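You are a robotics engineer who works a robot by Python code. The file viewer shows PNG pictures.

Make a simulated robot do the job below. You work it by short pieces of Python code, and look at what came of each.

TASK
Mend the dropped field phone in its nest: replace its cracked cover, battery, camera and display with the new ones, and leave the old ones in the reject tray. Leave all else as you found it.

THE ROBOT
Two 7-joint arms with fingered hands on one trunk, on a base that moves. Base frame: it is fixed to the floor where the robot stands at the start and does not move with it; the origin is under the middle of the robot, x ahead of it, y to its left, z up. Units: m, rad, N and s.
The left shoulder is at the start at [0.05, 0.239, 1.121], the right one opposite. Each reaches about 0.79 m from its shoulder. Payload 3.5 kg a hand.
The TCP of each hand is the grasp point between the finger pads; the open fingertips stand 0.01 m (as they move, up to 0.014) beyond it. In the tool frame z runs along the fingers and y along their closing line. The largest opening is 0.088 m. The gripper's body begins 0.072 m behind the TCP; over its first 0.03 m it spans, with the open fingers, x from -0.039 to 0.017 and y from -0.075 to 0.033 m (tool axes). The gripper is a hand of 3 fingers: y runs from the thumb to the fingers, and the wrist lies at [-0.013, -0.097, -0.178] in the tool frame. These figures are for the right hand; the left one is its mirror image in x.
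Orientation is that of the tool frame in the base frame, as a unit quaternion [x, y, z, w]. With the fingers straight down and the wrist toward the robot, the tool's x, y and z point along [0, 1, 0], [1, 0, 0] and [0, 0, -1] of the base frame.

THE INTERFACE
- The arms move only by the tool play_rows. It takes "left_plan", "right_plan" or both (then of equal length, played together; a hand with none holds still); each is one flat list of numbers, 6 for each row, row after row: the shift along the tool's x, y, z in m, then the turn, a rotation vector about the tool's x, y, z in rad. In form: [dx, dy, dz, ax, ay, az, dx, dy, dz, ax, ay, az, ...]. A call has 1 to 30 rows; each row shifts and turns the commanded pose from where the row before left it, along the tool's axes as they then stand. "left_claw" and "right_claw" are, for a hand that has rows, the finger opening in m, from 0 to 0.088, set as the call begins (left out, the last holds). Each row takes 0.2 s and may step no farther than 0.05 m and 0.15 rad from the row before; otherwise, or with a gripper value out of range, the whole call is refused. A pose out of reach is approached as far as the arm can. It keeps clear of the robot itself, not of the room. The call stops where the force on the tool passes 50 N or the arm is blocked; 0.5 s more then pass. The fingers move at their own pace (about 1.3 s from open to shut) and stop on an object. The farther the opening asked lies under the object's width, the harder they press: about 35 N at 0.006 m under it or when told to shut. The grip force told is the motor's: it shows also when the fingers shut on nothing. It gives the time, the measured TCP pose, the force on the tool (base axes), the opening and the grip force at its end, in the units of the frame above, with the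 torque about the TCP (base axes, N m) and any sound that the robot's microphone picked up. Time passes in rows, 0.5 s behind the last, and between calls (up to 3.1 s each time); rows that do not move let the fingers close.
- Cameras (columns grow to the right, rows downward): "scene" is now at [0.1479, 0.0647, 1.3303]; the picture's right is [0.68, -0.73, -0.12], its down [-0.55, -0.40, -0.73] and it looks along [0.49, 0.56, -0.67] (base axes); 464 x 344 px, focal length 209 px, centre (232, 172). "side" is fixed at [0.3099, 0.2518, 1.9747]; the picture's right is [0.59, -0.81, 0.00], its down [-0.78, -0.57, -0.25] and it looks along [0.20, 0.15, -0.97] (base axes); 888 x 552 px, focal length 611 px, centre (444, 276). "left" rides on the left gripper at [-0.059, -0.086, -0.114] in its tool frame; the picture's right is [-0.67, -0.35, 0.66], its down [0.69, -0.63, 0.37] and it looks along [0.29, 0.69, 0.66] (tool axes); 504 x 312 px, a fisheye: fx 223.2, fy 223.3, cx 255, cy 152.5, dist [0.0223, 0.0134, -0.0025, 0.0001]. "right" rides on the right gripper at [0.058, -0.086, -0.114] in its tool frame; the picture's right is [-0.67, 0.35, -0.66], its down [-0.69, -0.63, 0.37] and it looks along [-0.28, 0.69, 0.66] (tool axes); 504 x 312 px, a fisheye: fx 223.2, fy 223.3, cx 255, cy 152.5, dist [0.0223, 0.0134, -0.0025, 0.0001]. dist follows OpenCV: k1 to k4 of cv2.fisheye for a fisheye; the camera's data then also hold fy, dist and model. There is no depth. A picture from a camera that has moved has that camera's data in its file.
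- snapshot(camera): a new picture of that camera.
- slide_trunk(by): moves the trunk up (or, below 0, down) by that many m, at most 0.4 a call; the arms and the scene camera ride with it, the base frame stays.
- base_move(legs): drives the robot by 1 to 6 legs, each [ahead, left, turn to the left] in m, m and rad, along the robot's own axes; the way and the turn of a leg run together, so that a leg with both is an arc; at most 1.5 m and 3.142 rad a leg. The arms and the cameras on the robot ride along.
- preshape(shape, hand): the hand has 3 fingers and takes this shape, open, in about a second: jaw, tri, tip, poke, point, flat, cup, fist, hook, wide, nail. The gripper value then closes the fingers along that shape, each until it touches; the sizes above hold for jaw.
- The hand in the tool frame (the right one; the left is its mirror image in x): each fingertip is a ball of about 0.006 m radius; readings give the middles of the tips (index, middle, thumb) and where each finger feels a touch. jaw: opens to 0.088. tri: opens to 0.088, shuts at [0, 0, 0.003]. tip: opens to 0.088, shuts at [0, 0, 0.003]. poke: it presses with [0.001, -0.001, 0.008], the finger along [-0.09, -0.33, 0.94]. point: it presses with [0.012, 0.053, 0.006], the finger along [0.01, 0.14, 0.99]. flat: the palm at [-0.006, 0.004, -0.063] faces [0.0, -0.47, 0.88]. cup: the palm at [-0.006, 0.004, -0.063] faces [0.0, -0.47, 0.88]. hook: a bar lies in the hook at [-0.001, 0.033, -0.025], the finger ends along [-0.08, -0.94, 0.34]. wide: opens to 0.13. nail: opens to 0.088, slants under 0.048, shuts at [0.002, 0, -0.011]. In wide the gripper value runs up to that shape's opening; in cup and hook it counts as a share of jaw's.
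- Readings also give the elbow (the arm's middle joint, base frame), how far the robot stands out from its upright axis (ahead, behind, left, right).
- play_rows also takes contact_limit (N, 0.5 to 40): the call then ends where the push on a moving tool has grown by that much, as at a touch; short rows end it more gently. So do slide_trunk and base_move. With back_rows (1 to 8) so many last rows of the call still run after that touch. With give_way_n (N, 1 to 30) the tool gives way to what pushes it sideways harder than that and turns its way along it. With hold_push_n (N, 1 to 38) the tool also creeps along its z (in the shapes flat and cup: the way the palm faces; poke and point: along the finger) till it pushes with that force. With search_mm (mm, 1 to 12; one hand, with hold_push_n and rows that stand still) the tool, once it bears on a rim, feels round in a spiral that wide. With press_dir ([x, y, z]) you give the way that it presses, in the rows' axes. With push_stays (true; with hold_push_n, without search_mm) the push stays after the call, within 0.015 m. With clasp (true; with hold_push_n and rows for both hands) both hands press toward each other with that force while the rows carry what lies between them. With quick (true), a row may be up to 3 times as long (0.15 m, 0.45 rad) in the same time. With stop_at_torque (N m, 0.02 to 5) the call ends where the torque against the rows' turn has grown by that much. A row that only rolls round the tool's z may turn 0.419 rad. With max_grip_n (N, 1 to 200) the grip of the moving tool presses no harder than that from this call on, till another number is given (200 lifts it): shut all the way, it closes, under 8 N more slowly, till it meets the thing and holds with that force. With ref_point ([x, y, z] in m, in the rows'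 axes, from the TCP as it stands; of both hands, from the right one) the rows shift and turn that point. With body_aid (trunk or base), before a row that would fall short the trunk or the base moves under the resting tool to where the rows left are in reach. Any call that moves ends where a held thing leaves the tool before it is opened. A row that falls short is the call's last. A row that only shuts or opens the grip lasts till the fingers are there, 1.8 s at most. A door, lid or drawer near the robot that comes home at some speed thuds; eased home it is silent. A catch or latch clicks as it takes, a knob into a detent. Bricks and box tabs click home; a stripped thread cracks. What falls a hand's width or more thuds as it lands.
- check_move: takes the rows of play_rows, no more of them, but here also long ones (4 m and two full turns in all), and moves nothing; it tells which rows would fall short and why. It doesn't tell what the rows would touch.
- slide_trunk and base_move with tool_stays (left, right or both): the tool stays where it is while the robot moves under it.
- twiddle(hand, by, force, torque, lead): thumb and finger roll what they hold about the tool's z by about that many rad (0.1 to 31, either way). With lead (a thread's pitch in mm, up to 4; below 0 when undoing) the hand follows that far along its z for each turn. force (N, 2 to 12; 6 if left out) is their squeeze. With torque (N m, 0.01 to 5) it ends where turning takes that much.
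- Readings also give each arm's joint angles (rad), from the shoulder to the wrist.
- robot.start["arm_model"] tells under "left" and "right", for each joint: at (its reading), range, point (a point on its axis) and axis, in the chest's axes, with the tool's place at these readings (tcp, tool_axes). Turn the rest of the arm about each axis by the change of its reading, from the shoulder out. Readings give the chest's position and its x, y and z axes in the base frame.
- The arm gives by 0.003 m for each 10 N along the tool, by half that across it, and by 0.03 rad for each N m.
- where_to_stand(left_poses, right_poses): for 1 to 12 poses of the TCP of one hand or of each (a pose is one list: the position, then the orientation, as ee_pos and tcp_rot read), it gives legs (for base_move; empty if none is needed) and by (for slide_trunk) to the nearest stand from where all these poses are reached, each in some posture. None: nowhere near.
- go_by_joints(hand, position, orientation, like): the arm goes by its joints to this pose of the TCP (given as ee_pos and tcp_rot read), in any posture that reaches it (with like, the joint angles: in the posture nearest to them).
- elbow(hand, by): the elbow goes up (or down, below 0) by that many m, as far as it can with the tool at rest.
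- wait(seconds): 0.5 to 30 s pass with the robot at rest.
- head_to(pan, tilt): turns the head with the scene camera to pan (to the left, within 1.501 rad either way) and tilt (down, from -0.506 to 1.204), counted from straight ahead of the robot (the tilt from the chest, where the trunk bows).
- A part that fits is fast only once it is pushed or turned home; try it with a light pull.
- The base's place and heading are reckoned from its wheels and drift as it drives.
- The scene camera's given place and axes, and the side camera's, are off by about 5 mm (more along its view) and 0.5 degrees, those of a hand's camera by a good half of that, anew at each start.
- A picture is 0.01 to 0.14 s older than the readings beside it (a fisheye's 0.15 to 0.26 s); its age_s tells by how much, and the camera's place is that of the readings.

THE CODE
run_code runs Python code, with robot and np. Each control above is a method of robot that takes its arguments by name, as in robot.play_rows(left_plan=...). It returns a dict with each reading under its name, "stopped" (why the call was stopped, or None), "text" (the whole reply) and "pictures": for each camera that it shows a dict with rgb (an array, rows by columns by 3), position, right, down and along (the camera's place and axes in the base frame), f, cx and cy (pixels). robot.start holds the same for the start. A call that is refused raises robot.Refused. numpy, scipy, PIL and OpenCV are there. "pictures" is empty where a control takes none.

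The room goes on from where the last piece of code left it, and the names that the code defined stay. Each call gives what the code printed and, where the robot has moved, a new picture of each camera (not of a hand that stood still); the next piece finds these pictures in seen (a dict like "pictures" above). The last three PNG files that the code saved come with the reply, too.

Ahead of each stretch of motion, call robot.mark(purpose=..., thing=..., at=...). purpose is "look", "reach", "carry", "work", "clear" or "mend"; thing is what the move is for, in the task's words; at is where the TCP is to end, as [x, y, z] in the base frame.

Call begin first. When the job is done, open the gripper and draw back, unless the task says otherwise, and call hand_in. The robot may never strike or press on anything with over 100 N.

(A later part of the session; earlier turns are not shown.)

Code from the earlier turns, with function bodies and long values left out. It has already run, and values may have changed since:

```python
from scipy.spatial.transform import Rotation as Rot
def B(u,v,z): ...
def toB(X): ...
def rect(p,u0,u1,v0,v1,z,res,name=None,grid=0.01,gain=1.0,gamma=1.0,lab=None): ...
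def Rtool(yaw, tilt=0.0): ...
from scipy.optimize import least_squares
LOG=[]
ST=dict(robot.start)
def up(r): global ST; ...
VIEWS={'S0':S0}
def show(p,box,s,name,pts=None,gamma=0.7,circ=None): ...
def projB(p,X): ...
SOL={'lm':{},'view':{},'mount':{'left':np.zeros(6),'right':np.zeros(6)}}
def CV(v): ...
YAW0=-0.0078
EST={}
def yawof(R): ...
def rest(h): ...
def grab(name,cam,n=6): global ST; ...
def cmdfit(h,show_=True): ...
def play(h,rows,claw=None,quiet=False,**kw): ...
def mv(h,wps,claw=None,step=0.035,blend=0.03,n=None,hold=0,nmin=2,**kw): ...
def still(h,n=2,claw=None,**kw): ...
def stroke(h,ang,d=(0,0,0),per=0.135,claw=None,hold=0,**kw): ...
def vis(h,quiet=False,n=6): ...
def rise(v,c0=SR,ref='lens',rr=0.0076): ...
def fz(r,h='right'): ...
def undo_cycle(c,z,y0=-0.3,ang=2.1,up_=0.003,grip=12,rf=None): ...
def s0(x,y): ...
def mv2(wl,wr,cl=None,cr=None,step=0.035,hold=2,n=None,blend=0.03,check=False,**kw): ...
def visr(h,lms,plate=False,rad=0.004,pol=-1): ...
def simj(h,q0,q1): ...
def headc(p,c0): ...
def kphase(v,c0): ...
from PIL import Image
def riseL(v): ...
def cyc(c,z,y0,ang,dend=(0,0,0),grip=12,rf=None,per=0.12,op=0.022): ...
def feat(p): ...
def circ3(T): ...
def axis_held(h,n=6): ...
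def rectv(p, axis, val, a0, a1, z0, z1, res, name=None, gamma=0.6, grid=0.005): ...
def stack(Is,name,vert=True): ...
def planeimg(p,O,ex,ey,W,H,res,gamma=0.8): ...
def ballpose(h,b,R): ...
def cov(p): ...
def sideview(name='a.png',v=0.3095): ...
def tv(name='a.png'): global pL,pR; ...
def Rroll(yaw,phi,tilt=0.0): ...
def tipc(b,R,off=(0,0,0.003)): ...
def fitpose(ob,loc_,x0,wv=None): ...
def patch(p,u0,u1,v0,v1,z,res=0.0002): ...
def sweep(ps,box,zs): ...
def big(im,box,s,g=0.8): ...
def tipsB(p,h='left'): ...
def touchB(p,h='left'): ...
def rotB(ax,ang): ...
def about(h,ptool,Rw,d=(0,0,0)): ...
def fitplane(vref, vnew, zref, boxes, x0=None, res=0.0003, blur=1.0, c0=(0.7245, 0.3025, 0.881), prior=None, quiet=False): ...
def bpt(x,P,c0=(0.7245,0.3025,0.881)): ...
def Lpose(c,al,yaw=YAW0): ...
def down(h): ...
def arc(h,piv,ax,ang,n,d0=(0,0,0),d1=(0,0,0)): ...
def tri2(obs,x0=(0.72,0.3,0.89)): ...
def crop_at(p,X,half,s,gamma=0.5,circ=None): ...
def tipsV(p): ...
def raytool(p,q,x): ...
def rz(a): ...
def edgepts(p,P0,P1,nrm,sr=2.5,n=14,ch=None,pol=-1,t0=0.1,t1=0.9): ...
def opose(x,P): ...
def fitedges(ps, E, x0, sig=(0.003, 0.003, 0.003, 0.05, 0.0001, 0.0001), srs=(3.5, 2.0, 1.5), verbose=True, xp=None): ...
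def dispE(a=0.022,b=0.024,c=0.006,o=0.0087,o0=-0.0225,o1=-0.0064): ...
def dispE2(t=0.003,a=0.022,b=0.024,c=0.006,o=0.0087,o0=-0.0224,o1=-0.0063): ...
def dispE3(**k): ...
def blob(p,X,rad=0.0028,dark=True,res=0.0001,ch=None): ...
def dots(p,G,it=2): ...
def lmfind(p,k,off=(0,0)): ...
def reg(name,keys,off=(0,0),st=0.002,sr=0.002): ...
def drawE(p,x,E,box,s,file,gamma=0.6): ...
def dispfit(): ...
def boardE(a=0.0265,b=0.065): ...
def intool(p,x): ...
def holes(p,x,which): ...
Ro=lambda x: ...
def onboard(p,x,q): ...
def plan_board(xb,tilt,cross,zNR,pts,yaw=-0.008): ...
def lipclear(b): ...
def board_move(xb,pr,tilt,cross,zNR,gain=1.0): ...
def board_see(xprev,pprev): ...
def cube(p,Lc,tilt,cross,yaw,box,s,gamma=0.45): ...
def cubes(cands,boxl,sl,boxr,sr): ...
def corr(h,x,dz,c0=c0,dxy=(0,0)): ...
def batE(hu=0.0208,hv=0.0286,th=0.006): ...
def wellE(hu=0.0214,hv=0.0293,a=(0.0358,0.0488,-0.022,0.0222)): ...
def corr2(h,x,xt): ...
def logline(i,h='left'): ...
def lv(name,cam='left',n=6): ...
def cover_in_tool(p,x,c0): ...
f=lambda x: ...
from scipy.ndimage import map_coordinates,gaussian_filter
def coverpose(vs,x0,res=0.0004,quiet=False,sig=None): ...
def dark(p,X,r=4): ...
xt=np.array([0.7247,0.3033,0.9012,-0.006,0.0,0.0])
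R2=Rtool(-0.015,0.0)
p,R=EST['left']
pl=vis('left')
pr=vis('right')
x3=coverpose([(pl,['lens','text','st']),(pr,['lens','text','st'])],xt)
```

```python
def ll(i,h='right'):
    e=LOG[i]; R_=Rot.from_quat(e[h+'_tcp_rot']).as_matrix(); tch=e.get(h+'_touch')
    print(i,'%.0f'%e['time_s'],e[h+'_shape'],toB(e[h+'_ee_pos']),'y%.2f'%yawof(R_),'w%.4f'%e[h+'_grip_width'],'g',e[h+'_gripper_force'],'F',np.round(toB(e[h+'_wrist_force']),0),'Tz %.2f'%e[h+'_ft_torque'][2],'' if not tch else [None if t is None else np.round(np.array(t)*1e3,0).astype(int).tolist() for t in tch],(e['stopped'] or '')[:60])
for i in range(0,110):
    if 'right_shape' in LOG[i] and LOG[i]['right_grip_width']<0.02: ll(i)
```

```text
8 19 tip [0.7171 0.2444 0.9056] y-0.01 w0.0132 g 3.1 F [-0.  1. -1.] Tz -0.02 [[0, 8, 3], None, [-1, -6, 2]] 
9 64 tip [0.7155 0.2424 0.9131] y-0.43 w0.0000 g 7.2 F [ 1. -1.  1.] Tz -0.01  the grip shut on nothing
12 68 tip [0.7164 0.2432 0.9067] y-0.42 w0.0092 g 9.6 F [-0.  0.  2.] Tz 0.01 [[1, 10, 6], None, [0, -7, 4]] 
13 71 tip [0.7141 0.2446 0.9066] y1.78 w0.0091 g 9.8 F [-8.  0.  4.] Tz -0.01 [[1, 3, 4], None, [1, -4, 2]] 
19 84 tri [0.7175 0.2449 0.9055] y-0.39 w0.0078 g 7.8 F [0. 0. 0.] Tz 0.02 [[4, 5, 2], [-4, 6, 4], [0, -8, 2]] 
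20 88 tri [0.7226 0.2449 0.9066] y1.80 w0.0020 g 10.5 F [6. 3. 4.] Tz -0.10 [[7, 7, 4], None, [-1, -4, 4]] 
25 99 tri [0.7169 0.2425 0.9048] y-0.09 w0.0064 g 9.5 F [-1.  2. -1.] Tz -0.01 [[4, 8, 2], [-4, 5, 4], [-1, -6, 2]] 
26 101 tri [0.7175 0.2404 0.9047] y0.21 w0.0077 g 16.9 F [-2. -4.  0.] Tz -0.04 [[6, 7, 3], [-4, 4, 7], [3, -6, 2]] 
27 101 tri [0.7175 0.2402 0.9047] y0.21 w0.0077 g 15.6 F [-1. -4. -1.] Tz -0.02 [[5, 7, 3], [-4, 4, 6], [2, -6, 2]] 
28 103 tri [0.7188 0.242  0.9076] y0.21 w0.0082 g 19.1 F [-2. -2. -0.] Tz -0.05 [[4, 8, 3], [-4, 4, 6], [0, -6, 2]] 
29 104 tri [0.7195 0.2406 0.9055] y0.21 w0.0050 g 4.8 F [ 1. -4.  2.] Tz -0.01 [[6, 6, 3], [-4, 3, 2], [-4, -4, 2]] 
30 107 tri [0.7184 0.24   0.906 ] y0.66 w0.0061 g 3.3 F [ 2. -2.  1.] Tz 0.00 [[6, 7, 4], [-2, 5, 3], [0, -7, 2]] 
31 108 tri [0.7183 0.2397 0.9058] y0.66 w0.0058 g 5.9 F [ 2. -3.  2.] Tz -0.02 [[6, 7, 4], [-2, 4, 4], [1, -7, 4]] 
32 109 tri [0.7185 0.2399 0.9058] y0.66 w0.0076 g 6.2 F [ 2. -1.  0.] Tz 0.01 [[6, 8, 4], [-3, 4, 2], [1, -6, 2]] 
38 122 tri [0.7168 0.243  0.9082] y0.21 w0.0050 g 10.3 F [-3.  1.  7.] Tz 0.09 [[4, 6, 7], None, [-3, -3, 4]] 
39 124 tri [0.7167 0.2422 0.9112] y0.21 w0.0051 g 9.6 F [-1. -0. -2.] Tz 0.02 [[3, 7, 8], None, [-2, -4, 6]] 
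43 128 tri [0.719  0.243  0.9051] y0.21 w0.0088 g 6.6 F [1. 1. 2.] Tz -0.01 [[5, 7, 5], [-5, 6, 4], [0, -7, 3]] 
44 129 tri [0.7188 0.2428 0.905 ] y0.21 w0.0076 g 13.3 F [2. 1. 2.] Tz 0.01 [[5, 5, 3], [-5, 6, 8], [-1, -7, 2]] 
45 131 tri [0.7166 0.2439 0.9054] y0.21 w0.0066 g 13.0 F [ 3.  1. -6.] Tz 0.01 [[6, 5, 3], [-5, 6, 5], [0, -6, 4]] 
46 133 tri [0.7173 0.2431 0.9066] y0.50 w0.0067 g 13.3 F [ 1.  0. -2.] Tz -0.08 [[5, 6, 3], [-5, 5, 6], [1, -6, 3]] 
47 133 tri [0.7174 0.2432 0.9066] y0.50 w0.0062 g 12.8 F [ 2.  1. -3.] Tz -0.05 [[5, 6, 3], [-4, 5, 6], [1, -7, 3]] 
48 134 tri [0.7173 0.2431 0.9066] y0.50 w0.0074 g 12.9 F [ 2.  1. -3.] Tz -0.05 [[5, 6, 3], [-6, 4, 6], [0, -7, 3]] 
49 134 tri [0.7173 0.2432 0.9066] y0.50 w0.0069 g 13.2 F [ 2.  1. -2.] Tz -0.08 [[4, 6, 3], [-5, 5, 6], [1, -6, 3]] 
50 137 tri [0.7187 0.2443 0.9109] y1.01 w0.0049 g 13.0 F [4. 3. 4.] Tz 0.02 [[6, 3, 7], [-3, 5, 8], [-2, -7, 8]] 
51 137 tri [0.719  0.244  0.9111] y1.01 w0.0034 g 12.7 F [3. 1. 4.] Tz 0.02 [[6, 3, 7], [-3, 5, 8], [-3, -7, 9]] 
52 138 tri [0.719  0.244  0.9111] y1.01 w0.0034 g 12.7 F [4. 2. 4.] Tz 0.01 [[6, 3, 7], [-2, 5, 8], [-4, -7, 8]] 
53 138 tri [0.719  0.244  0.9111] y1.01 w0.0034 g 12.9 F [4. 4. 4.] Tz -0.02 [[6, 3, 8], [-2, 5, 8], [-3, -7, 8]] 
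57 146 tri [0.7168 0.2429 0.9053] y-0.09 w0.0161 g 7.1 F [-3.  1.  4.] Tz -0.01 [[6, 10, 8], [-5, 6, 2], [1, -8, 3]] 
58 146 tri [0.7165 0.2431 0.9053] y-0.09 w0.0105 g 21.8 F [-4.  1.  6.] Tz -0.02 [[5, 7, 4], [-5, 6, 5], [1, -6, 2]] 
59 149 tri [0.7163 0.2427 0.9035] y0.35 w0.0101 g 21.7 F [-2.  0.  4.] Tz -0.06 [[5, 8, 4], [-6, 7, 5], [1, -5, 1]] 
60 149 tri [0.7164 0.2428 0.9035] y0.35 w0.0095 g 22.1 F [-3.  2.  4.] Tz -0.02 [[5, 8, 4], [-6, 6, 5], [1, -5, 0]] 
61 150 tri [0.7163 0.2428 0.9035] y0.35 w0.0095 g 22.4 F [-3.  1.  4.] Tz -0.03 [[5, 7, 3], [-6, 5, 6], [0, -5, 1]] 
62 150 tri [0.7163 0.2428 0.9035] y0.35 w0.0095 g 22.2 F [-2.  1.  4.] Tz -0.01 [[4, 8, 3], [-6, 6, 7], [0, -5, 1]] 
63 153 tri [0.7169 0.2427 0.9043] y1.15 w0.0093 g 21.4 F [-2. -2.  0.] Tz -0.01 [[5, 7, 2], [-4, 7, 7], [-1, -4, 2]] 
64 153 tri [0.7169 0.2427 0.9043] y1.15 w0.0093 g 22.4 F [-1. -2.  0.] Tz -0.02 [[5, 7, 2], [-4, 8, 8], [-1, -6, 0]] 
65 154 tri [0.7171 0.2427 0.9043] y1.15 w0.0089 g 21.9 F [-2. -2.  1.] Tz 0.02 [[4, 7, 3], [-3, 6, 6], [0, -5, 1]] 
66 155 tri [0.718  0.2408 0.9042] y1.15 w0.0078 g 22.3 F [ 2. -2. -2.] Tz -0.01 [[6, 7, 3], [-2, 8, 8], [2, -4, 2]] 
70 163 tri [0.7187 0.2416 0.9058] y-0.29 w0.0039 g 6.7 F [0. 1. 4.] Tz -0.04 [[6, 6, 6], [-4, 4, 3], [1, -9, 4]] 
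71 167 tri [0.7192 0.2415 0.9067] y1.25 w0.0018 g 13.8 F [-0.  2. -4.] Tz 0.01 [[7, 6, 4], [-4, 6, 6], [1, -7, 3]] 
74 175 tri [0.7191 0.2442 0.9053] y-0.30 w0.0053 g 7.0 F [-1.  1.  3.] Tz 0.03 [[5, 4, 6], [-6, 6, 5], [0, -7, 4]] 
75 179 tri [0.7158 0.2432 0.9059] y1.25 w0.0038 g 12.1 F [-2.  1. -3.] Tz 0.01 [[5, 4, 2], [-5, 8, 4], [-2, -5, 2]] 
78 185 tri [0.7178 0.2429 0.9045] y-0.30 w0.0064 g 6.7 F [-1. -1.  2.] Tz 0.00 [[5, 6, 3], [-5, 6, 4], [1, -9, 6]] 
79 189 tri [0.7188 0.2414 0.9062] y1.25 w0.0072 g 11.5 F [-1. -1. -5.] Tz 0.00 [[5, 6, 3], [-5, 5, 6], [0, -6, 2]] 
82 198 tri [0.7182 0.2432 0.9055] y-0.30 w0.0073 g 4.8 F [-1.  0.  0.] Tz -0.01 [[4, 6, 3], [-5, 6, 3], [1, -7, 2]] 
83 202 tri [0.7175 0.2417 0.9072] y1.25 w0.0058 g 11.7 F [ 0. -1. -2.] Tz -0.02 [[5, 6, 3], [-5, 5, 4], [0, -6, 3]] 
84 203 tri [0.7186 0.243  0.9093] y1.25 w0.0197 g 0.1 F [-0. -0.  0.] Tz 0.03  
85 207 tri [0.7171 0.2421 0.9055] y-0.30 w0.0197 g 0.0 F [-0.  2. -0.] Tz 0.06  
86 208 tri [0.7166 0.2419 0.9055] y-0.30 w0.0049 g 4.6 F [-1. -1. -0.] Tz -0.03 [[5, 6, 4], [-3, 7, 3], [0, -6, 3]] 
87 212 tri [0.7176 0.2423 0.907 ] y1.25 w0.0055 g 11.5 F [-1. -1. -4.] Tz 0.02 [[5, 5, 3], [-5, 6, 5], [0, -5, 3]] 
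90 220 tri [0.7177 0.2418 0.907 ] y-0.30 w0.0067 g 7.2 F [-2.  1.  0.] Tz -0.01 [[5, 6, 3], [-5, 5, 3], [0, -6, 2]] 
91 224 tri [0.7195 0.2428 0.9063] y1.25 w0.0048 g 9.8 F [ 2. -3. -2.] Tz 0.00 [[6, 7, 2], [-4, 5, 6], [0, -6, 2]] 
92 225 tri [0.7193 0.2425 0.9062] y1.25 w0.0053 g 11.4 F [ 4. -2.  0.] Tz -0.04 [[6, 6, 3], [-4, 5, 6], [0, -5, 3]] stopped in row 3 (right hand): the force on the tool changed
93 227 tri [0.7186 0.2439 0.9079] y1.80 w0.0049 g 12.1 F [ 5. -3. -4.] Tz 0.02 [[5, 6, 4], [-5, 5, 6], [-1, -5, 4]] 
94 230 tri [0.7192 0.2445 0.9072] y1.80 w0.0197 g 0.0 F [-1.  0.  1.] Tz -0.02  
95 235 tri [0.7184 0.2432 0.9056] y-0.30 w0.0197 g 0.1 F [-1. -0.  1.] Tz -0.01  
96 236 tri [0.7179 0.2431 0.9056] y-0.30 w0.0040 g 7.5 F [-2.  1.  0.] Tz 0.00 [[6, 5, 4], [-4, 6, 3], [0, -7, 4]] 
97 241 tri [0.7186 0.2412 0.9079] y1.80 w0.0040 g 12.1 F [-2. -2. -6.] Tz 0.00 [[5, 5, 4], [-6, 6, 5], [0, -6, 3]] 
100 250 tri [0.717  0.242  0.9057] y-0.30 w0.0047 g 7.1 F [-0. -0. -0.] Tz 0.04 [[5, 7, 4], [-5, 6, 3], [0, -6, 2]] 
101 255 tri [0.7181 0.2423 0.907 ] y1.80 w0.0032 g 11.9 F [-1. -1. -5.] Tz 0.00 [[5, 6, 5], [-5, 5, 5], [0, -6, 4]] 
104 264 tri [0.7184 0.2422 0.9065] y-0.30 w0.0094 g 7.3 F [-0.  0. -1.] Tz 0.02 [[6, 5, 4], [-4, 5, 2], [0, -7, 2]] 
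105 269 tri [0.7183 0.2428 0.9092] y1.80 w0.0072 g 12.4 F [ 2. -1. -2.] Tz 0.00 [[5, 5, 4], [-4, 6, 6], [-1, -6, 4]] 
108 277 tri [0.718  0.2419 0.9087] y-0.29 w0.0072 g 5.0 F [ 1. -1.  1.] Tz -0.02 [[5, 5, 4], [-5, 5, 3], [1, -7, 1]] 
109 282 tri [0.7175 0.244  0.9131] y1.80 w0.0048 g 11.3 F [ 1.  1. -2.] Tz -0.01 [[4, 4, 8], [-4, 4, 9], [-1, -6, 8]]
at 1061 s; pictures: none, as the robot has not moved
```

```python
for i in range(110,190):
    if 'right_shape' in LOG[i] and LOG[i]['right_grip_width']<0.02: ll(i)
```

```text
112 290 tri [0.7169 0.2423 0.9108] y-0.29 w0.0040 g 5.4 F [0. 0. 3.] Tz 0.03 [[5, 5, 6], [-4, 6, 7], [0, -6, 5]] 
113 294 tri [0.7185 0.2431 0.9136] y1.80 w0.0030 g 12.1 F [ 4. -2. -1.] Tz -0.03 [[4, 6, 8], [-5, 4, 9], [1, -6, 8]] 
116 303 tri [0.7196 0.2422 0.9125] y-0.29 w0.0017 g 7.2 F [ 1. -1.  3.] Tz -0.02 [[6, 2, 8], [-5, 6, 9], [0, -7, 8]] 
117 308 tri [0.7168 0.243  0.9165] y1.63 w0.0014 g 12.1 F [-1. -0.  0.] Tz 0.00  stopped in row 21 (right hand): the held thing left the tool
118 309 tri [0.7169 0.2431 0.9164] y1.63 w0.0199 g 0.0 F [-0. -0.  0.] Tz 0.00  
119 314 tri [0.7173 0.2442 0.9075] y-0.30 w0.0199 g 0.0 F [ 1. -0.  0.] Tz 0.05  
120 315 tri [0.7171 0.2426 0.9075] y-0.30 w0.0055 g 7.1 F [-1.  1.  0.] Tz 0.03 [[6, 5, 5], [-4, 5, 4], [0, -6, 3]] 
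121 320 tri [0.719  0.2408 0.9091] y1.80 w0.0051 g 11.8 F [ 0. -2.  0.] Tz -0.01 [[6, 5, 3], [-4, 5, 4], [0, -6, 2]] 
122 322 tri [0.7175 0.2435 0.9247] y1.80 w0.0053 g 12.6 F [ 1.  1. -0.] Tz -0.01 [[5, 5, 4], [-5, 5, 4], [1, -6, 2]] 
123 326 tri [ 0.8149 -0.1209  0.9048] y0.30 w0.0068 g 12.0 F [-0.  1.  1.] Tz -0.02 [[4, 6, 3], [-5, 6, 4], [0, -6, 2]] 
124 328 tri [ 0.8116 -0.1187  0.8875] y0.30 w0.0062 g 12.0 F [-0.  0. -0.] Tz -0.01 [[5, 5, 3], [-5, 6, 4], [0, -6, 3]] 
125 330 tri [ 0.8121 -0.122   0.8762] y0.30 w0.0061 g 12.0 F [-1.  0.  0.] Tz 0.00 [[6, 5, 3], [-4, 6, 5], [0, -6, 2]] stopped in row 6 (right hand): the force on the tool changed
133 344 tri [0.7304 0.3631 0.9055] y-0.20 w0.0074 g 6.8 F [ 2. -1.  4.] Tz -0.02 [[5, 7, 8], [-4, 5, 4], None] 
134 345 tri [0.7309 0.3606 0.9039] y-0.20 w0.0052 g 21.9 F [ 1. -4.  7.] Tz -0.01 [[6, 6, 6], [-3, 4, 8], [2, -8, 2]] 
135 349 tri [0.7331 0.3661 0.9043] y0.69 w0.0000 g 22.1 F [9. 8. 5.] Tz 0.00 [[6, -1, 2], None, None] 
136 350 tri [0.7338 0.3648 0.9062] y0.69 w0.0000 g 22.1 F [9. 7. 7.] Tz -0.04 [[6, -2, 2], None, None] 
137 350 tri [0.7336 0.365  0.9064] y0.69 w0.0000 g 21.7 F [9. 8. 6.] Tz -0.03 [[6, -2, 2], None, None] 
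141 358 tri [0.7306 0.3629 0.9049] y0.00 w0.0096 g 6.8 F [0. 0. 2.] Tz -0.04 [[4, 7, 6], [-4, 6, 3], [1, -10, 5]] 
142 360 tri [0.7292 0.3635 0.9038] y0.45 w0.0058 g 18.6 F [-4.  1.  3.] Tz -0.04 [[4, 4, 3], [-7, 7, 4], [1, -6, 3]] 
143 361 tri [0.7291 0.3639 0.9037] y0.45 w0.0059 g 18.8 F [-4.  2.  2.] Tz -0.02 [[3, 4, 2], [-7, 7, 4], [0, -6, 3]] 
144 361 tri [0.7292 0.3641 0.9036] y0.45 w0.0067 g 18.7 F [-3.  1.  1.] Tz -0.06 [[4, 3, 2], [-7, 7, 4], [-1, -6, 4]] 
145 366 tri [0.731  0.3611 0.9062] y2.00 w0.0066 g 14.1 F [-4. -3.  2.] Tz -0.02 [[5, 4, 4], [-5, 7, 5], [-1, -6, 2]] 
148 375 tri [0.7323 0.3636 0.9066] y-0.35 w0.0064 g 4.8 F [-1. -1. -1.] Tz 0.02 [[4, 5, 4], [-4, 6, 3], [1, -8, 4]] 
149 380 tri [0.7315 0.3612 0.9077] y1.80 w0.0056 g 12.4 F [-2. -4. -1.] Tz -0.01 [[4, 4, 3], [-5, 6, 5], [0, -7, 2]] 
152 388 tri [0.7313 0.3639 0.9072] y-0.70 w0.0087 g 7.4 F [ 1. -0.  0.] Tz 0.00 [[4, 6, 3], [-5, 6, 3], [0, -6, 3]] 
153 393 tri [0.7303 0.3596 0.9073] y1.80 w0.0087 g 11.7 F [-0.  0.  2.] Tz -0.02 [[5, 5, 2], [-5, 6, 5], [-1, -6, 1]] 
156 402 tri [0.7311 0.3646 0.9054] y-0.70 w0.0062 g 5.5 F [-0.  0. -0.] Tz 0.02 [[4, 6, 3], [-4, 6, 4], [0, -6, 3]] 
157 407 tri [0.7308 0.3593 0.9073] y1.79 w0.0076 g 8.8 F [-1.  1.  1.] Tz 0.01 [[5, 6, 2], [-4, 6, 5], [-1, -5, 2]] 
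160 416 tri [0.7307 0.3635 0.9051] y-0.70 w0.0066 g 5.0 F [1. 1. 0.] Tz 0.02 [[4, 4, 4], [-5, 7, 3], [-1, -5, 1]] 
161 421 tri [0.7296 0.3624 0.905 ] y1.81 w0.0041 g 12.6 F [-2. -2.  0.] Tz 0.02 [[4, 3, 3], [-6, 7, 4], [-1, -7, 3]] 
164 429 tri [0.7306 0.3634 0.906 ] y-0.70 w0.0062 g 6.9 F [-1.  2. -0.] Tz 0.01 [[5, 6, 3], [-4, 7, 3], [0, -6, 3]] 
165 434 tri [0.732  0.3614 0.9059] y1.80 w0.0058 g 11.9 F [-0. -2. -1.] Tz -0.01 [[5, 5, 3], [-4, 7, 5], [0, -7, 3]] 
168 442 tri [0.7306 0.3644 0.906 ] y-0.70 w0.0069 g 4.9 F [0. 0. 0.] Tz 0.01 [[5, 5, 3], [-5, 6, 4], [0, -6, 3]] 
169 447 tri [0.7317 0.3613 0.9075] y1.80 w0.0055 g 8.5 F [-1. -0. -0.] Tz 0.00 [[4, 5, 2], [-4, 6, 5], [0, -5, 2]] 
172 456 tri [0.7318 0.3635 0.9068] y-0.70 w0.0053 g 5.1 F [-1.  1. -0.] Tz -0.02 [[4, 6, 4], [-5, 6, 3], [1, -6, 3]] 
173 461 tri [0.7332 0.362  0.9073] y1.80 w0.0042 g 11.7 F [-0. -1.  0.] Tz -0.05 [[5, 5, 4], [-5, 6, 6], [0, -6, 3]] 
176 468 tri [0.7312 0.3633 0.9064] y-0.70 w0.0081 g 4.7 F [ 1. -2.  0.] Tz 0.00 [[5, 6, 5], [-5, 5, 4], [0, -7, 4]] 
177 474 tri [0.7317 0.3618 0.9076] y1.80 w0.0079 g 8.0 F [-2. -1.  0.] Tz 0.00 [[5, 6, 3], [-4, 7, 5], [0, -6, 2]] 
180 482 tri [0.7314 0.3641 0.907 ] y-0.70 w0.0081 g 6.7 F [ 0.  1. -0.] Tz 0.01 [[6, 5, 3], [-4, 6, 3], [0, -7, 2]] 
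181 486 tri [0.7309 0.3627 0.908 ] y1.80 w0.0056 g 12.1 F [ 0. -1.  1.] Tz 0.01 [[6, 5, 3], [-5, 6, 4], [-1, -6, 2]] 
182 488 tri [0.7308 0.364  0.9128] y1.80 w0.0063 g 12.2 F [-0. -0.  0.] Tz 0.01 [[5, 5, 3], [-4, 7, 4], [0, -6, 2]] 
183 492 tri [ 0.8828 -0.0469  0.8919] y0.31 w0.0052 g 12.0 F [-1. -1.  0.] Tz -0.01 [[6, 5, 2], [-5, 6, 3], [-2, -6, 2]] 
184 493 tri [ 0.8814 -0.0462  0.8855] y0.31 w0.0060 g 11.9 F [-0.  0. -1.] Tz 0.01 [[6, 5, 3], [-4, 6, 3], [0, -6, 2]] 
185 495 tri [ 0.8817 -0.0455  0.8761] y0.31 w0.0061 g 11.7 F [-1.  0.  2.] Tz 0.00 [[6, 5, 3], [-5, 5, 3], [0, -5, 2]] 
186 496 tri [ 0.8817 -0.0456  0.8761] y0.31 w0.0061 g 12.1 F [-0. -0.  1.] Tz 0.00 [[5, 5, 3], [-5, 6, 2], [-1, -6, 2]]
at 1061 s; pictures: none, as the robot has not moved
```

```python
import datetime; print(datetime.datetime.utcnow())
print('\n'.join(l for l in LOG[9]['text'].split('\n') if not l.startswith(('left','chest','stands','robot x','trunk','head'))))
rv_=[(v,np.round(toB(VIEWS[v]['ee']),4).tolist(),VIEWS[v]['w']) for v in VIEWS if v[0]=='R' and 'ee' in VIEWS[v] and toB(VIEWS[v]['ee'])[1]<0.05]
print(rv_)
print([(v,np.round(toB(VIEWS[v]['ee']),4).tolist()) for v in VIEWS if v in ('Rv20','Rv21','Rv22','Rv23','Rv24','Rv37','Rv38','Rv39','Rv40')])
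```

```text
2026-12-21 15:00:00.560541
time_s: 63.9
right_ee_pos: [0.5533, 0.5144, 0.9131]
right_tcp_rot: [0.708, 0.706, -0.004, 0.004]
right_wrist_force: [1.6, -0.2, 0.7]
right_mean force: [2.11, -0.63, 0.02]
right_ft_torque: [0.01, -0.01, -0.01]
right_grip_width: 0.0
right_gripper_force: 7.2
right_shape: tip
right_fingertips: [[0.0027, 0.008, 0.0018], [-0.0071, -0.0019, -0.0499], [0.0004, -0.0012, 0.0008]]
right_joint angles: [0.339, 0.415, -0.798, 2.004, 0.648, -2.173, 2.047]
right_elbow: [0.4056, 0.2245, 1.0301]
fingers rolled: -2.286
strokes: 3
stopped: the grip shut on nothing
Traceback (most recent call last):
  File "code367", line 3, in <module>
    rv_=[(v,np.round(toB(VIEWS[v]['ee']),4).tolist(),VIEWS[v]['w']) for v in VIEWS if v[0]=='R' and 'ee' in VIEWS[v] and toB(VIEWS[v]['ee'])[1]<0.05]
                                                     ~~~~~~~~^^^^^
KeyError: 'w'
at 1061 s; pictures: none, as the robot has not moved
```

```python
rv_=[(v,np.round(toB(VIEWS[v]['ee']),4).tolist(),VIEWS[v].get('w')) for v in VIEWS if v[0]=='R' and 'ee' in VIEWS[v] and toB(VIEWS[v]['ee'])[1]<0.05]
print(rv_)
print([(v,np.round(toB(VIEWS[v]['ee']),4).tolist()) for v in VIEWS if v in ('Rv19','Rv20','Rv21','Rv22','Rv23','Rv24','Rv37','Rv38','Rv39','Rv40')])
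```

```text
[('R0', [0.3727, -0.158, 1.0597], None), ('Rw', [0.7698, -0.0013, 0.9513], 0.0227), ('Rk1', [0.8824, 0.0418, 0.8821], 0.0497), ('Rk2', [0.882, 0.0418, 0.8652], 0.0487), ('Rk3', [0.8832, 0.0412, 0.9151], 0.067), ('Rd1', [0.7384, -0.1159, 0.9041], 0.067), ('Rd2', [0.7374, -0.1215, 0.874], 0.0482), ('Rd3', [0.7377, -0.1184, 0.8657], 0.0482), ('Rd4', [0.7376, -0.1188, 0.8655], 0.0419), ('Rd5', [0.7383, -0.1189, 0.8733], 0.0418), ('Rk4', [0.8828, 0.0395, 0.8699], 0.0667)]
[('Rv19', [0.7173, 0.2442, 0.9075]), ('Rv20', [0.719, 0.2408, 0.9091]), ('Rv21', [0.7175, 0.2435, 0.9247]), ('Rv22', [0.7326, 0.3643, 0.9139]), ('Rv23', [0.7326, 0.364, 0.9141]), ('Rv24', [0.7307, 0.3629, 0.9064]), ('Rv37', [0.7318, 0.3639, 0.9064]), ('Rv38', [0.7324, 0.3655, 0.9069]), ('Rv39', [0.7309, 0.3627, 0.908]), ('Rv40', [0.7308, 0.364, 0.9128])]
at 1061 s; pictures: none, as the robot has not moved
```

```python
show(CV('Rv21'),(200,150,300,250),9,'a.png',gamma=0.6)
A=Image.open('a.png').copy()
show(CV('Rv1'),(190,140,290,240),9,'a.png',gamma=0.6); stack([A,Image.open('a.png').copy()],'a.png',vert=False)
for v in ('Rd1','Rd3','Rk3','Rv305','Rw'):
    if v not in SOL['view']: SOL['view'][v]=np.zeros(6)
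    print(v,np.round(projB(CV(v),np.array([0.812,-0.1194,0.873]))),np.round(projB(CV(v),np.array([0.8817,-0.046,0.873]))))
Image.fromarray((255*(CV('Rd1')['rgb']/255.)**0.6).astype(np.uint8)).resize((1512,936),Image.BICUBIC).save('b.png')
grab('Sx','side',4); ps=CV('Sx'); show(ps,(540,165,640,265),9,'c.png',gamma=0.6,pts=[B(0.812,-0.1194,0.876),B(0.8817,-0.046,0.876)])
```

```text
Rd1 [287. 254.] [338. 225.]
Rd3 [323. 248.] [368. 218.]
Rk3 [295. 343.] [276. 259.]
Rv305 [425. 260.] [395. 201.]
Rw [287. 242.] [266. 166.]
at 1061 s; pictures: a.png, b.png, c.png
```

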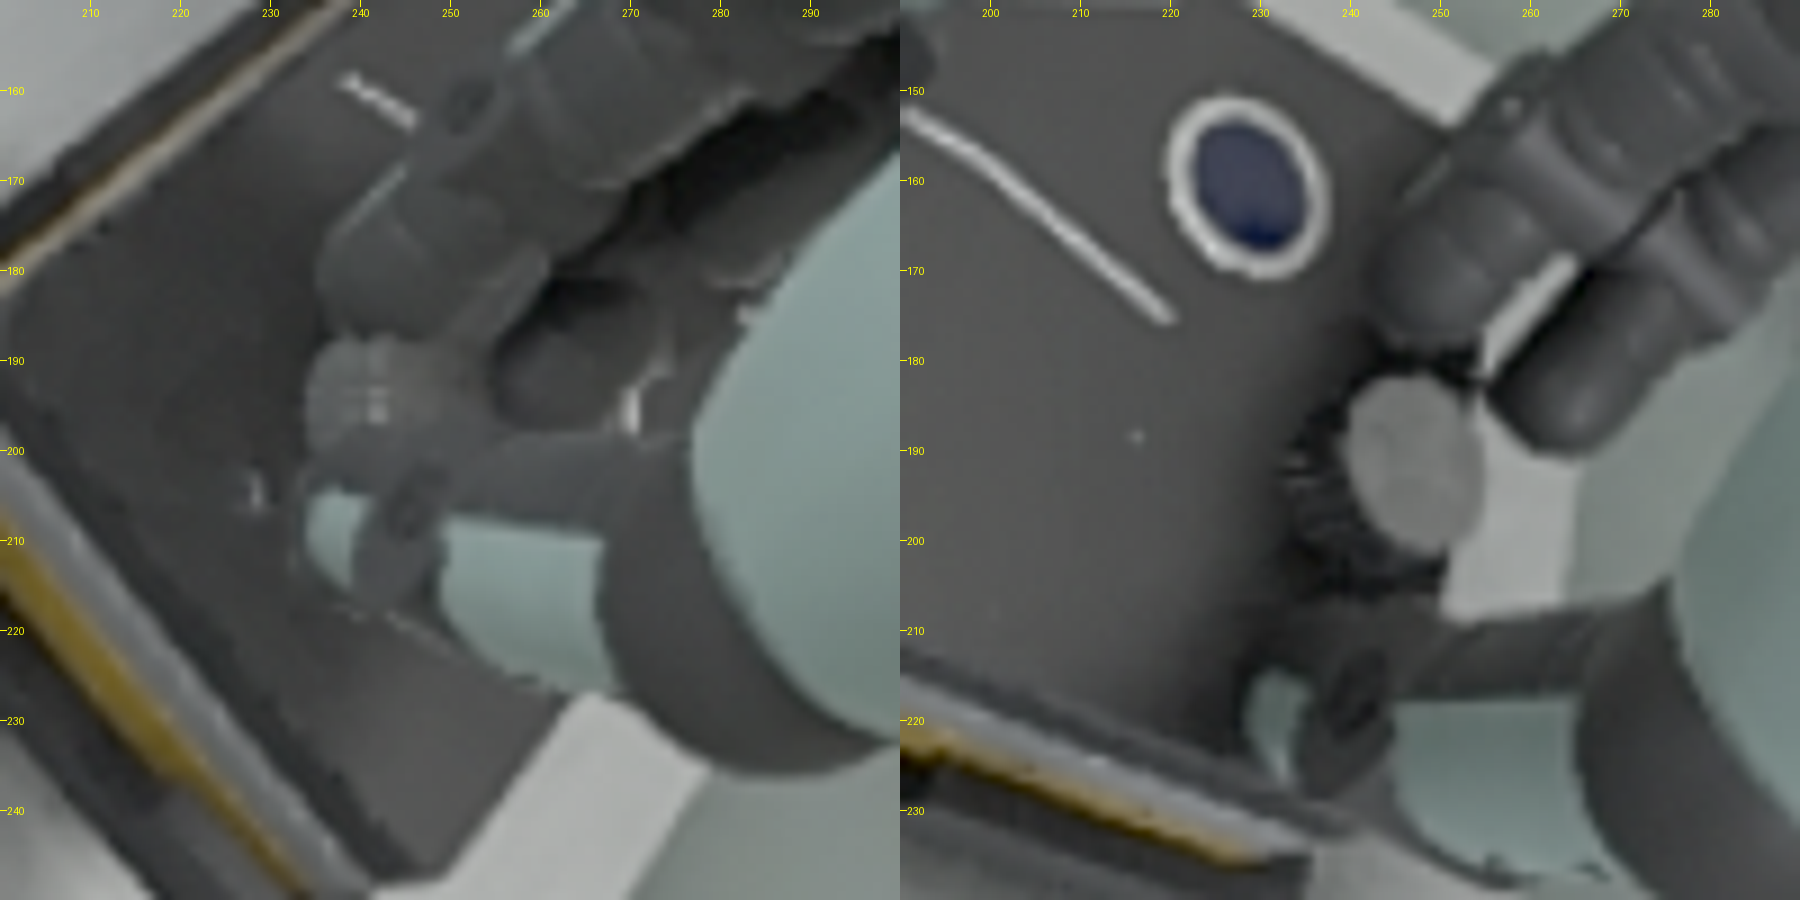

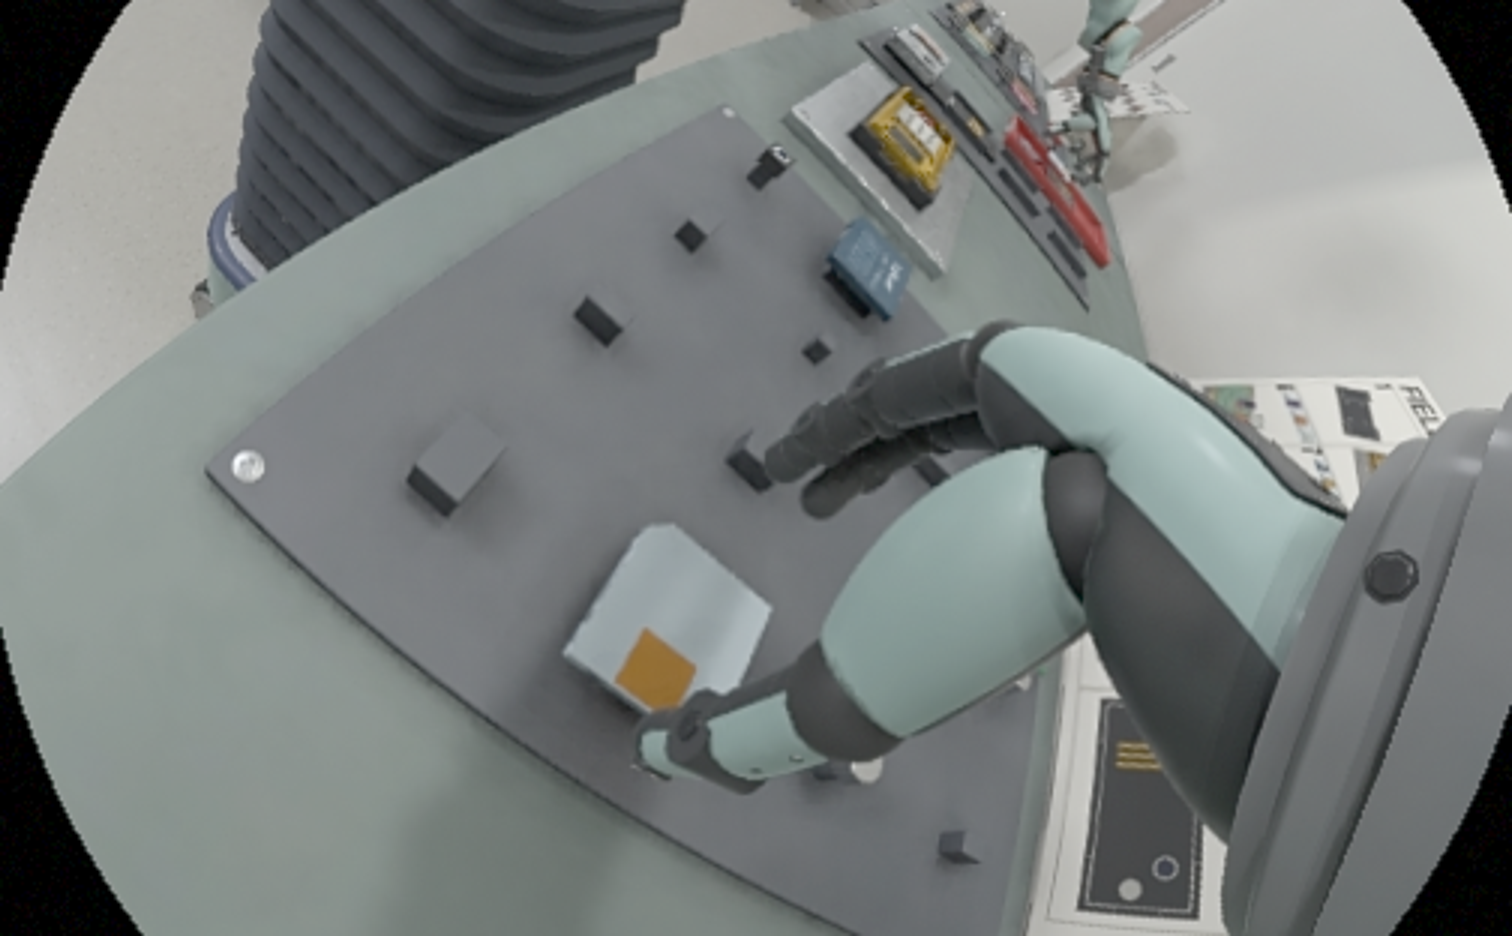

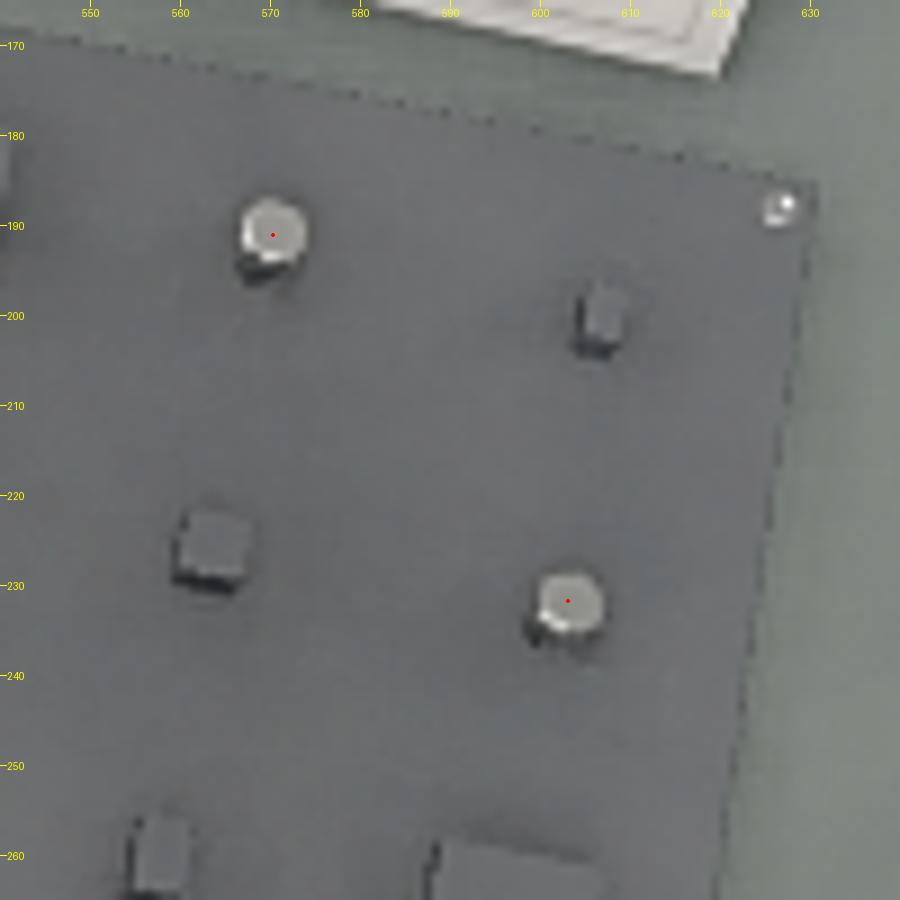

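```python
H1=np.array([0.812,-0.1194,0.8756]); H2=np.array([0.8817,-0.046,0.8756])
robot.mark(purpose='reach',thing='thumb screw',at=list(B(0.812,-0.1194,0.876)))
r=up(robot.preshape(shape='tri',hand='right')); cmdfit('right')
w=[(np.array([0.80,-0.09,0.915]),Rtool(0.27)),(np.array([0.8115,-0.1194,0.886]),Rtool(0.3))]
r=mv('right',w,claw=0.024,hold=3,blend=0.03)
pr=lv('Rs1','right')
show(pr,(190,140,300,250),8,'a.png',gamma=0.6,pts=[B(*H1)])
rect(pr,0.797,0.827,-0.135,-0.105,0.8756,0.00005,'b.png',grid=0.005,gamma=0.6)
print(ST['right_fingertips'])
```

```text
cmd right [0.7424 0.1608 0.9156] yaw -0.0081 z [ 0.0028  0.3409 -0.9401] rms 0.25
t=1065.0 r B=[ 0.8097 -0.1205  0.8859] w=0.0239 gf=0.1 F=[-0.7 -0.6 -0.1] T=[-0.01  0.01 -0.03] meanF=[ 0.  -0.1  0.1]
Rs1 TCP [ 0.8107 -0.1208  0.8867] yaw 0.2935 z [-0.0012  0.002  -1.    ]
[[0.0076, 0.0175, 0.0042], [-0.007, 0.0176, 0.0033], [0.0008, -0.0182, 0.0025]]
at 1065 s; pictures: scene, right, side, a.png, b.png
```

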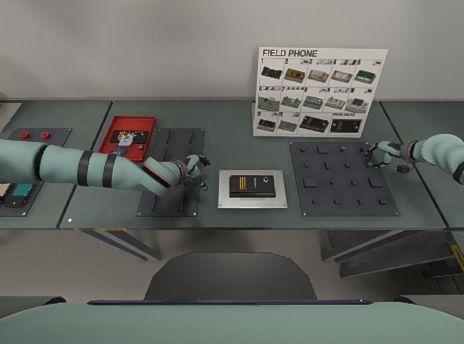

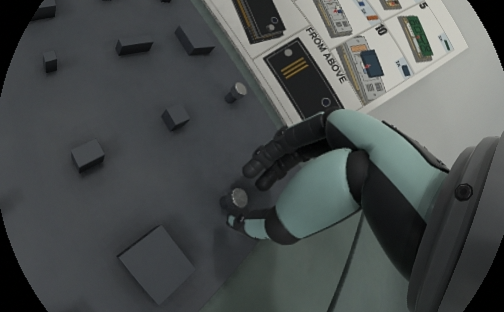

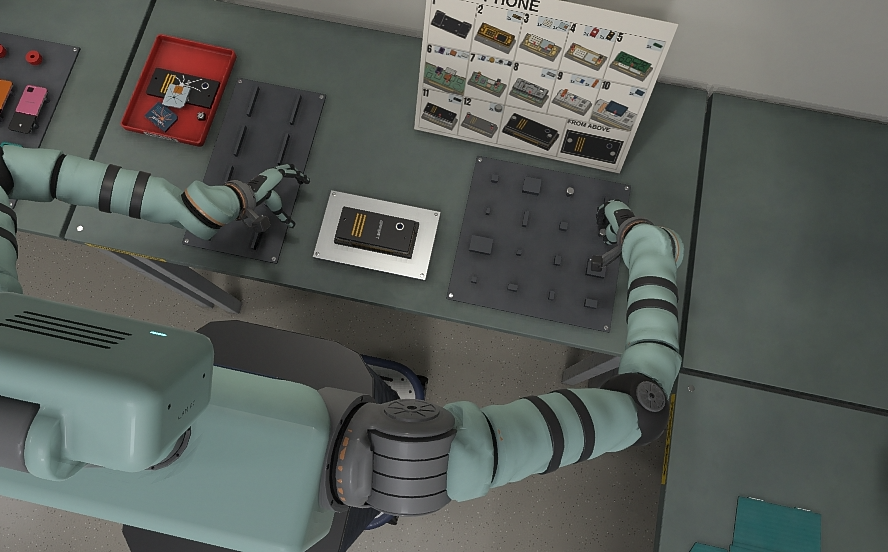

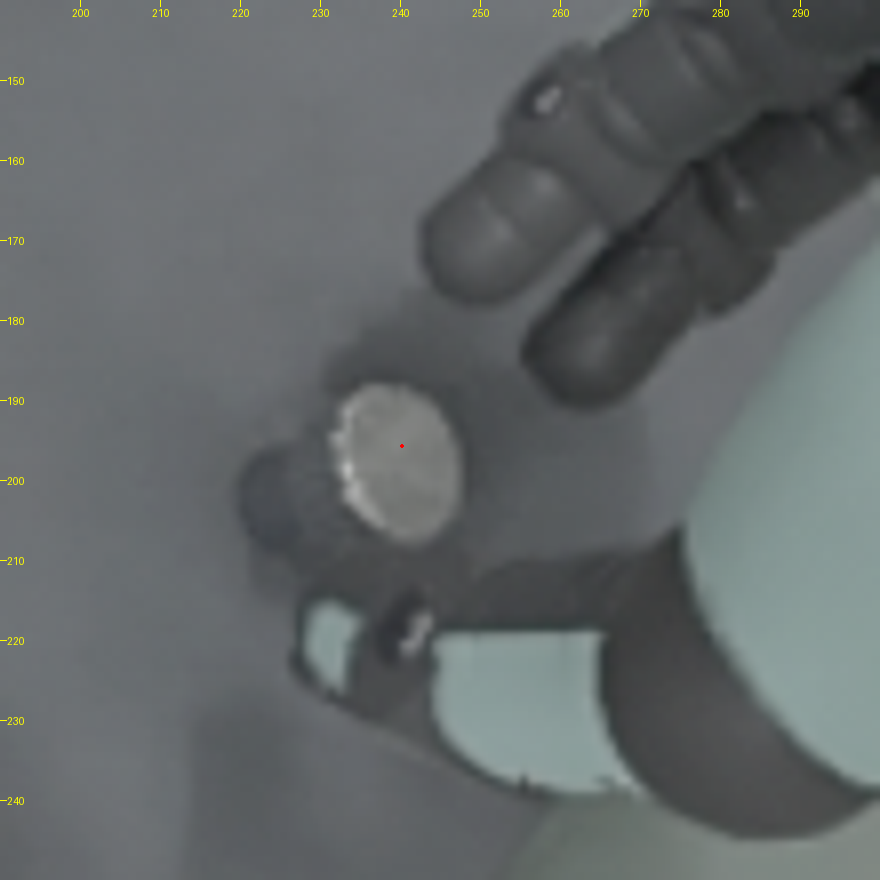

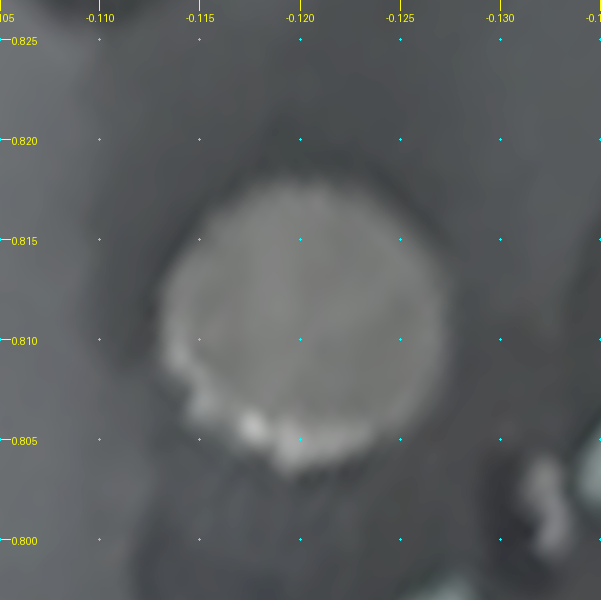

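```python
p,R=EST['right']
r=mv('right',[(p+np.array([-0.0003,0.0004,-0.0108]),R)],n=4,hold=2,blend=0.0,claw=0.021)
pr=lv('Rs2','right')
rect(pr,0.797,0.827,-0.135,-0.105,0.8756,0.00005,'b.png',grid=0.005,gamma=0.6)
def disc(p,c,z,rad=0.007,a0=0,a1=360,quiet=False):
    c=np.array(c[:2],float); g=p['rgb'].astype(float).mean(2)
    for it in range(3):
        pts=[]
        for a in np.radians(np.arange(a0,a1,8)):
            s=np.arange(rad-0.002,rad+0.002,0.0001); X=np.stack([c[0]+s*np.cos(a),c[1]+s*np.sin(a),0*s+z],1); q=projB(p,X)-0.5
            v=gaussian_filter(map_coordinates(g,[q[:,1],q[:,0]],order=3),2); d=-np.gradient(v); k=np.argmax(d)
            if 0<k<len(s)-1 and d[k]>0.5: pts.append(X[k,:2])
        pts=np.array(pts); s=least_squares(lambda c:(np.linalg.norm(pts-c,axis=1)-rad)*1e3,c,loss='soft_l1',f_scale=0.2,x_scale=1e-3); c=s.x
    if not quiet: print('disc',np.round(c,4),'n',len(pts),'res %.2f'%np.median(np.abs(s.fun)),'r %.2f'%(np.median(np.linalg.norm(pts-c,axis=1))*1e3),'tool',np.round(p['tR'].T@(B(c[0],c[1],z)-p['tp'])*1e3,1))
    return c
disc(CV('Rs1'),(0.8111,-0.1202),0.8756); c=disc(pr,(0.8111,-0.1202),0.8756)
```

```text
t=1066.3 r B=[ 0.8117 -0.1189  0.8752] w=0.0217 gf=0.1 F=[-0.3 -0.3 -0.2] T=[-0.02 -0.01 -0.03] meanF=[-0.1 -0.1  0.2]
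Rs2 TCP [ 0.8124 -0.1192  0.8751] yaw 0.2930 z [-0.0013  0.0018 -1.    ]
disc [ 0.8108 -0.1202] n 45 res 0.10 r 6.90 tool [ 0.5  0.2 11.1]
disc [ 0.8115 -0.1195] n 45 res 0.30 r 6.81 tool [-0.  -1.  -0.5]
at 1066 s; pictures: scene, right, side, b.png
```

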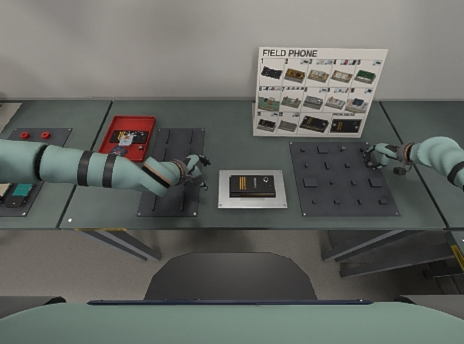

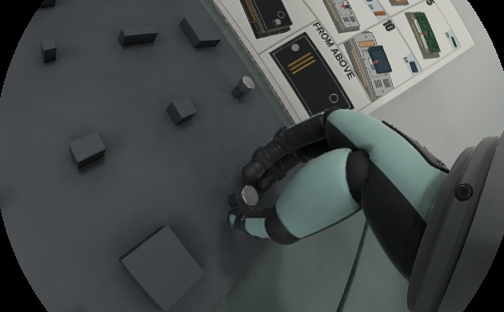

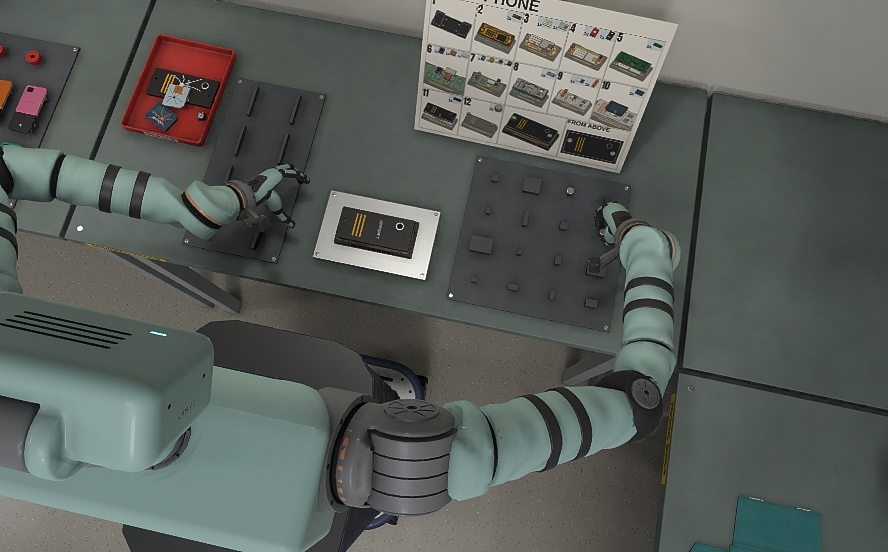

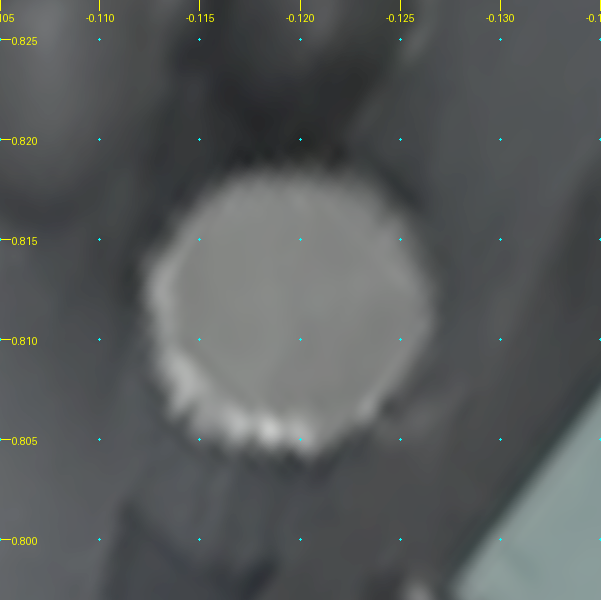

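```python
p,R=EST['right']
r=mv('right',[(p+toB(R@np.array([0,-0.0011,-0.0003])),R)],n=2,blend=0.0)
r=still('right',3,claw=0.0,max_grip_n=7)
r=still('right',2,max_grip_n=11)
cmdfit('right'); p,R=EST['right']
robot.mark(purpose='carry',thing='thumb screw',at=list(B(0.718,0.243,0.907)))
r=mv('right',[(p+np.array([0,0,0.014]),R)],n=4,hold=2,blend=0.0)
pr=lv('Rs3','right')
show(pr,(190,140,300,250),8,'a.png',gamma=0.6)
```

```text
t=1067.1 r B=[ 0.8111 -0.1187  0.8748] w=0.0217 gf=0.0 F=[0.1 0.3 0.3] T=[-0.01  0.04  0.02]
t=1068.4 r B=[ 0.8111 -0.119   0.8746] w=0.0086 gf=5.3 F=[ 0.2 -0.4 -0.5] T=[ 0.02 -0.02  0.05] meanF=[0.1 0.1 0. ]
    right_touch: [[0.0046, 0.0075, 0.0024], [-0.0034, 0.0072, 0.0028], [0.0005, -0.0062, 0.002]] tips [[0.0068, 0.0101, 0.0034], [-0.0077, 0.0104, 0.0032], [0.0003, -0.0102, 0.0022]]
t=1069.0 r B=[ 0.8112 -0.1188  0.8746] w=0.0087 gf=7.6 F=[0.4 0.2 0.1] T=[-0.    0.02  0.01] meanF=[ 0.2 -0.4 -0.1]
    right_touch: [[0.0043, 0.0061, 0.0034], [-0.005, 0.0056, 0.0024], [-0.0005, -0.0062, 0.002]] tips [[0.007, 0.0092, 0.0034], [-0.0075, 0.0088, 0.0026], [0.0003, -0.0102, 0.0022]]
 cmd right [ 0.81   -0.1195  0.8757] yaw 0.2997 z [ 0.0001  0.0001 -1.    ] rms 0.26
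t=1070.3 r B=[ 0.8093 -0.119   0.8883] w=0.0080 gf=7.4 F=[ 0.1 -0.1 -0.2] T=[ 0.   -0.02  0.03] meanF=[-0.2  0.3 -0.4]
    right_touch: [[0.0037, 0.0067, 0.0029], [-0.0053, 0.0058, 0.0029], [-0.0001, -0.0057, 0.0019]] tips [[0.007, 0.0092, 0.0034], [-0.0081, 0.0089, 0.0039], [0.0003, -0.0102, 0.0022]]
Rs3 TCP [ 0.8101 -0.1193  0.8883] yaw 0.3022 z [-0.0035  0.002  -1.    ]
at 1070 s; pictures: scene, right, side, a.png
```

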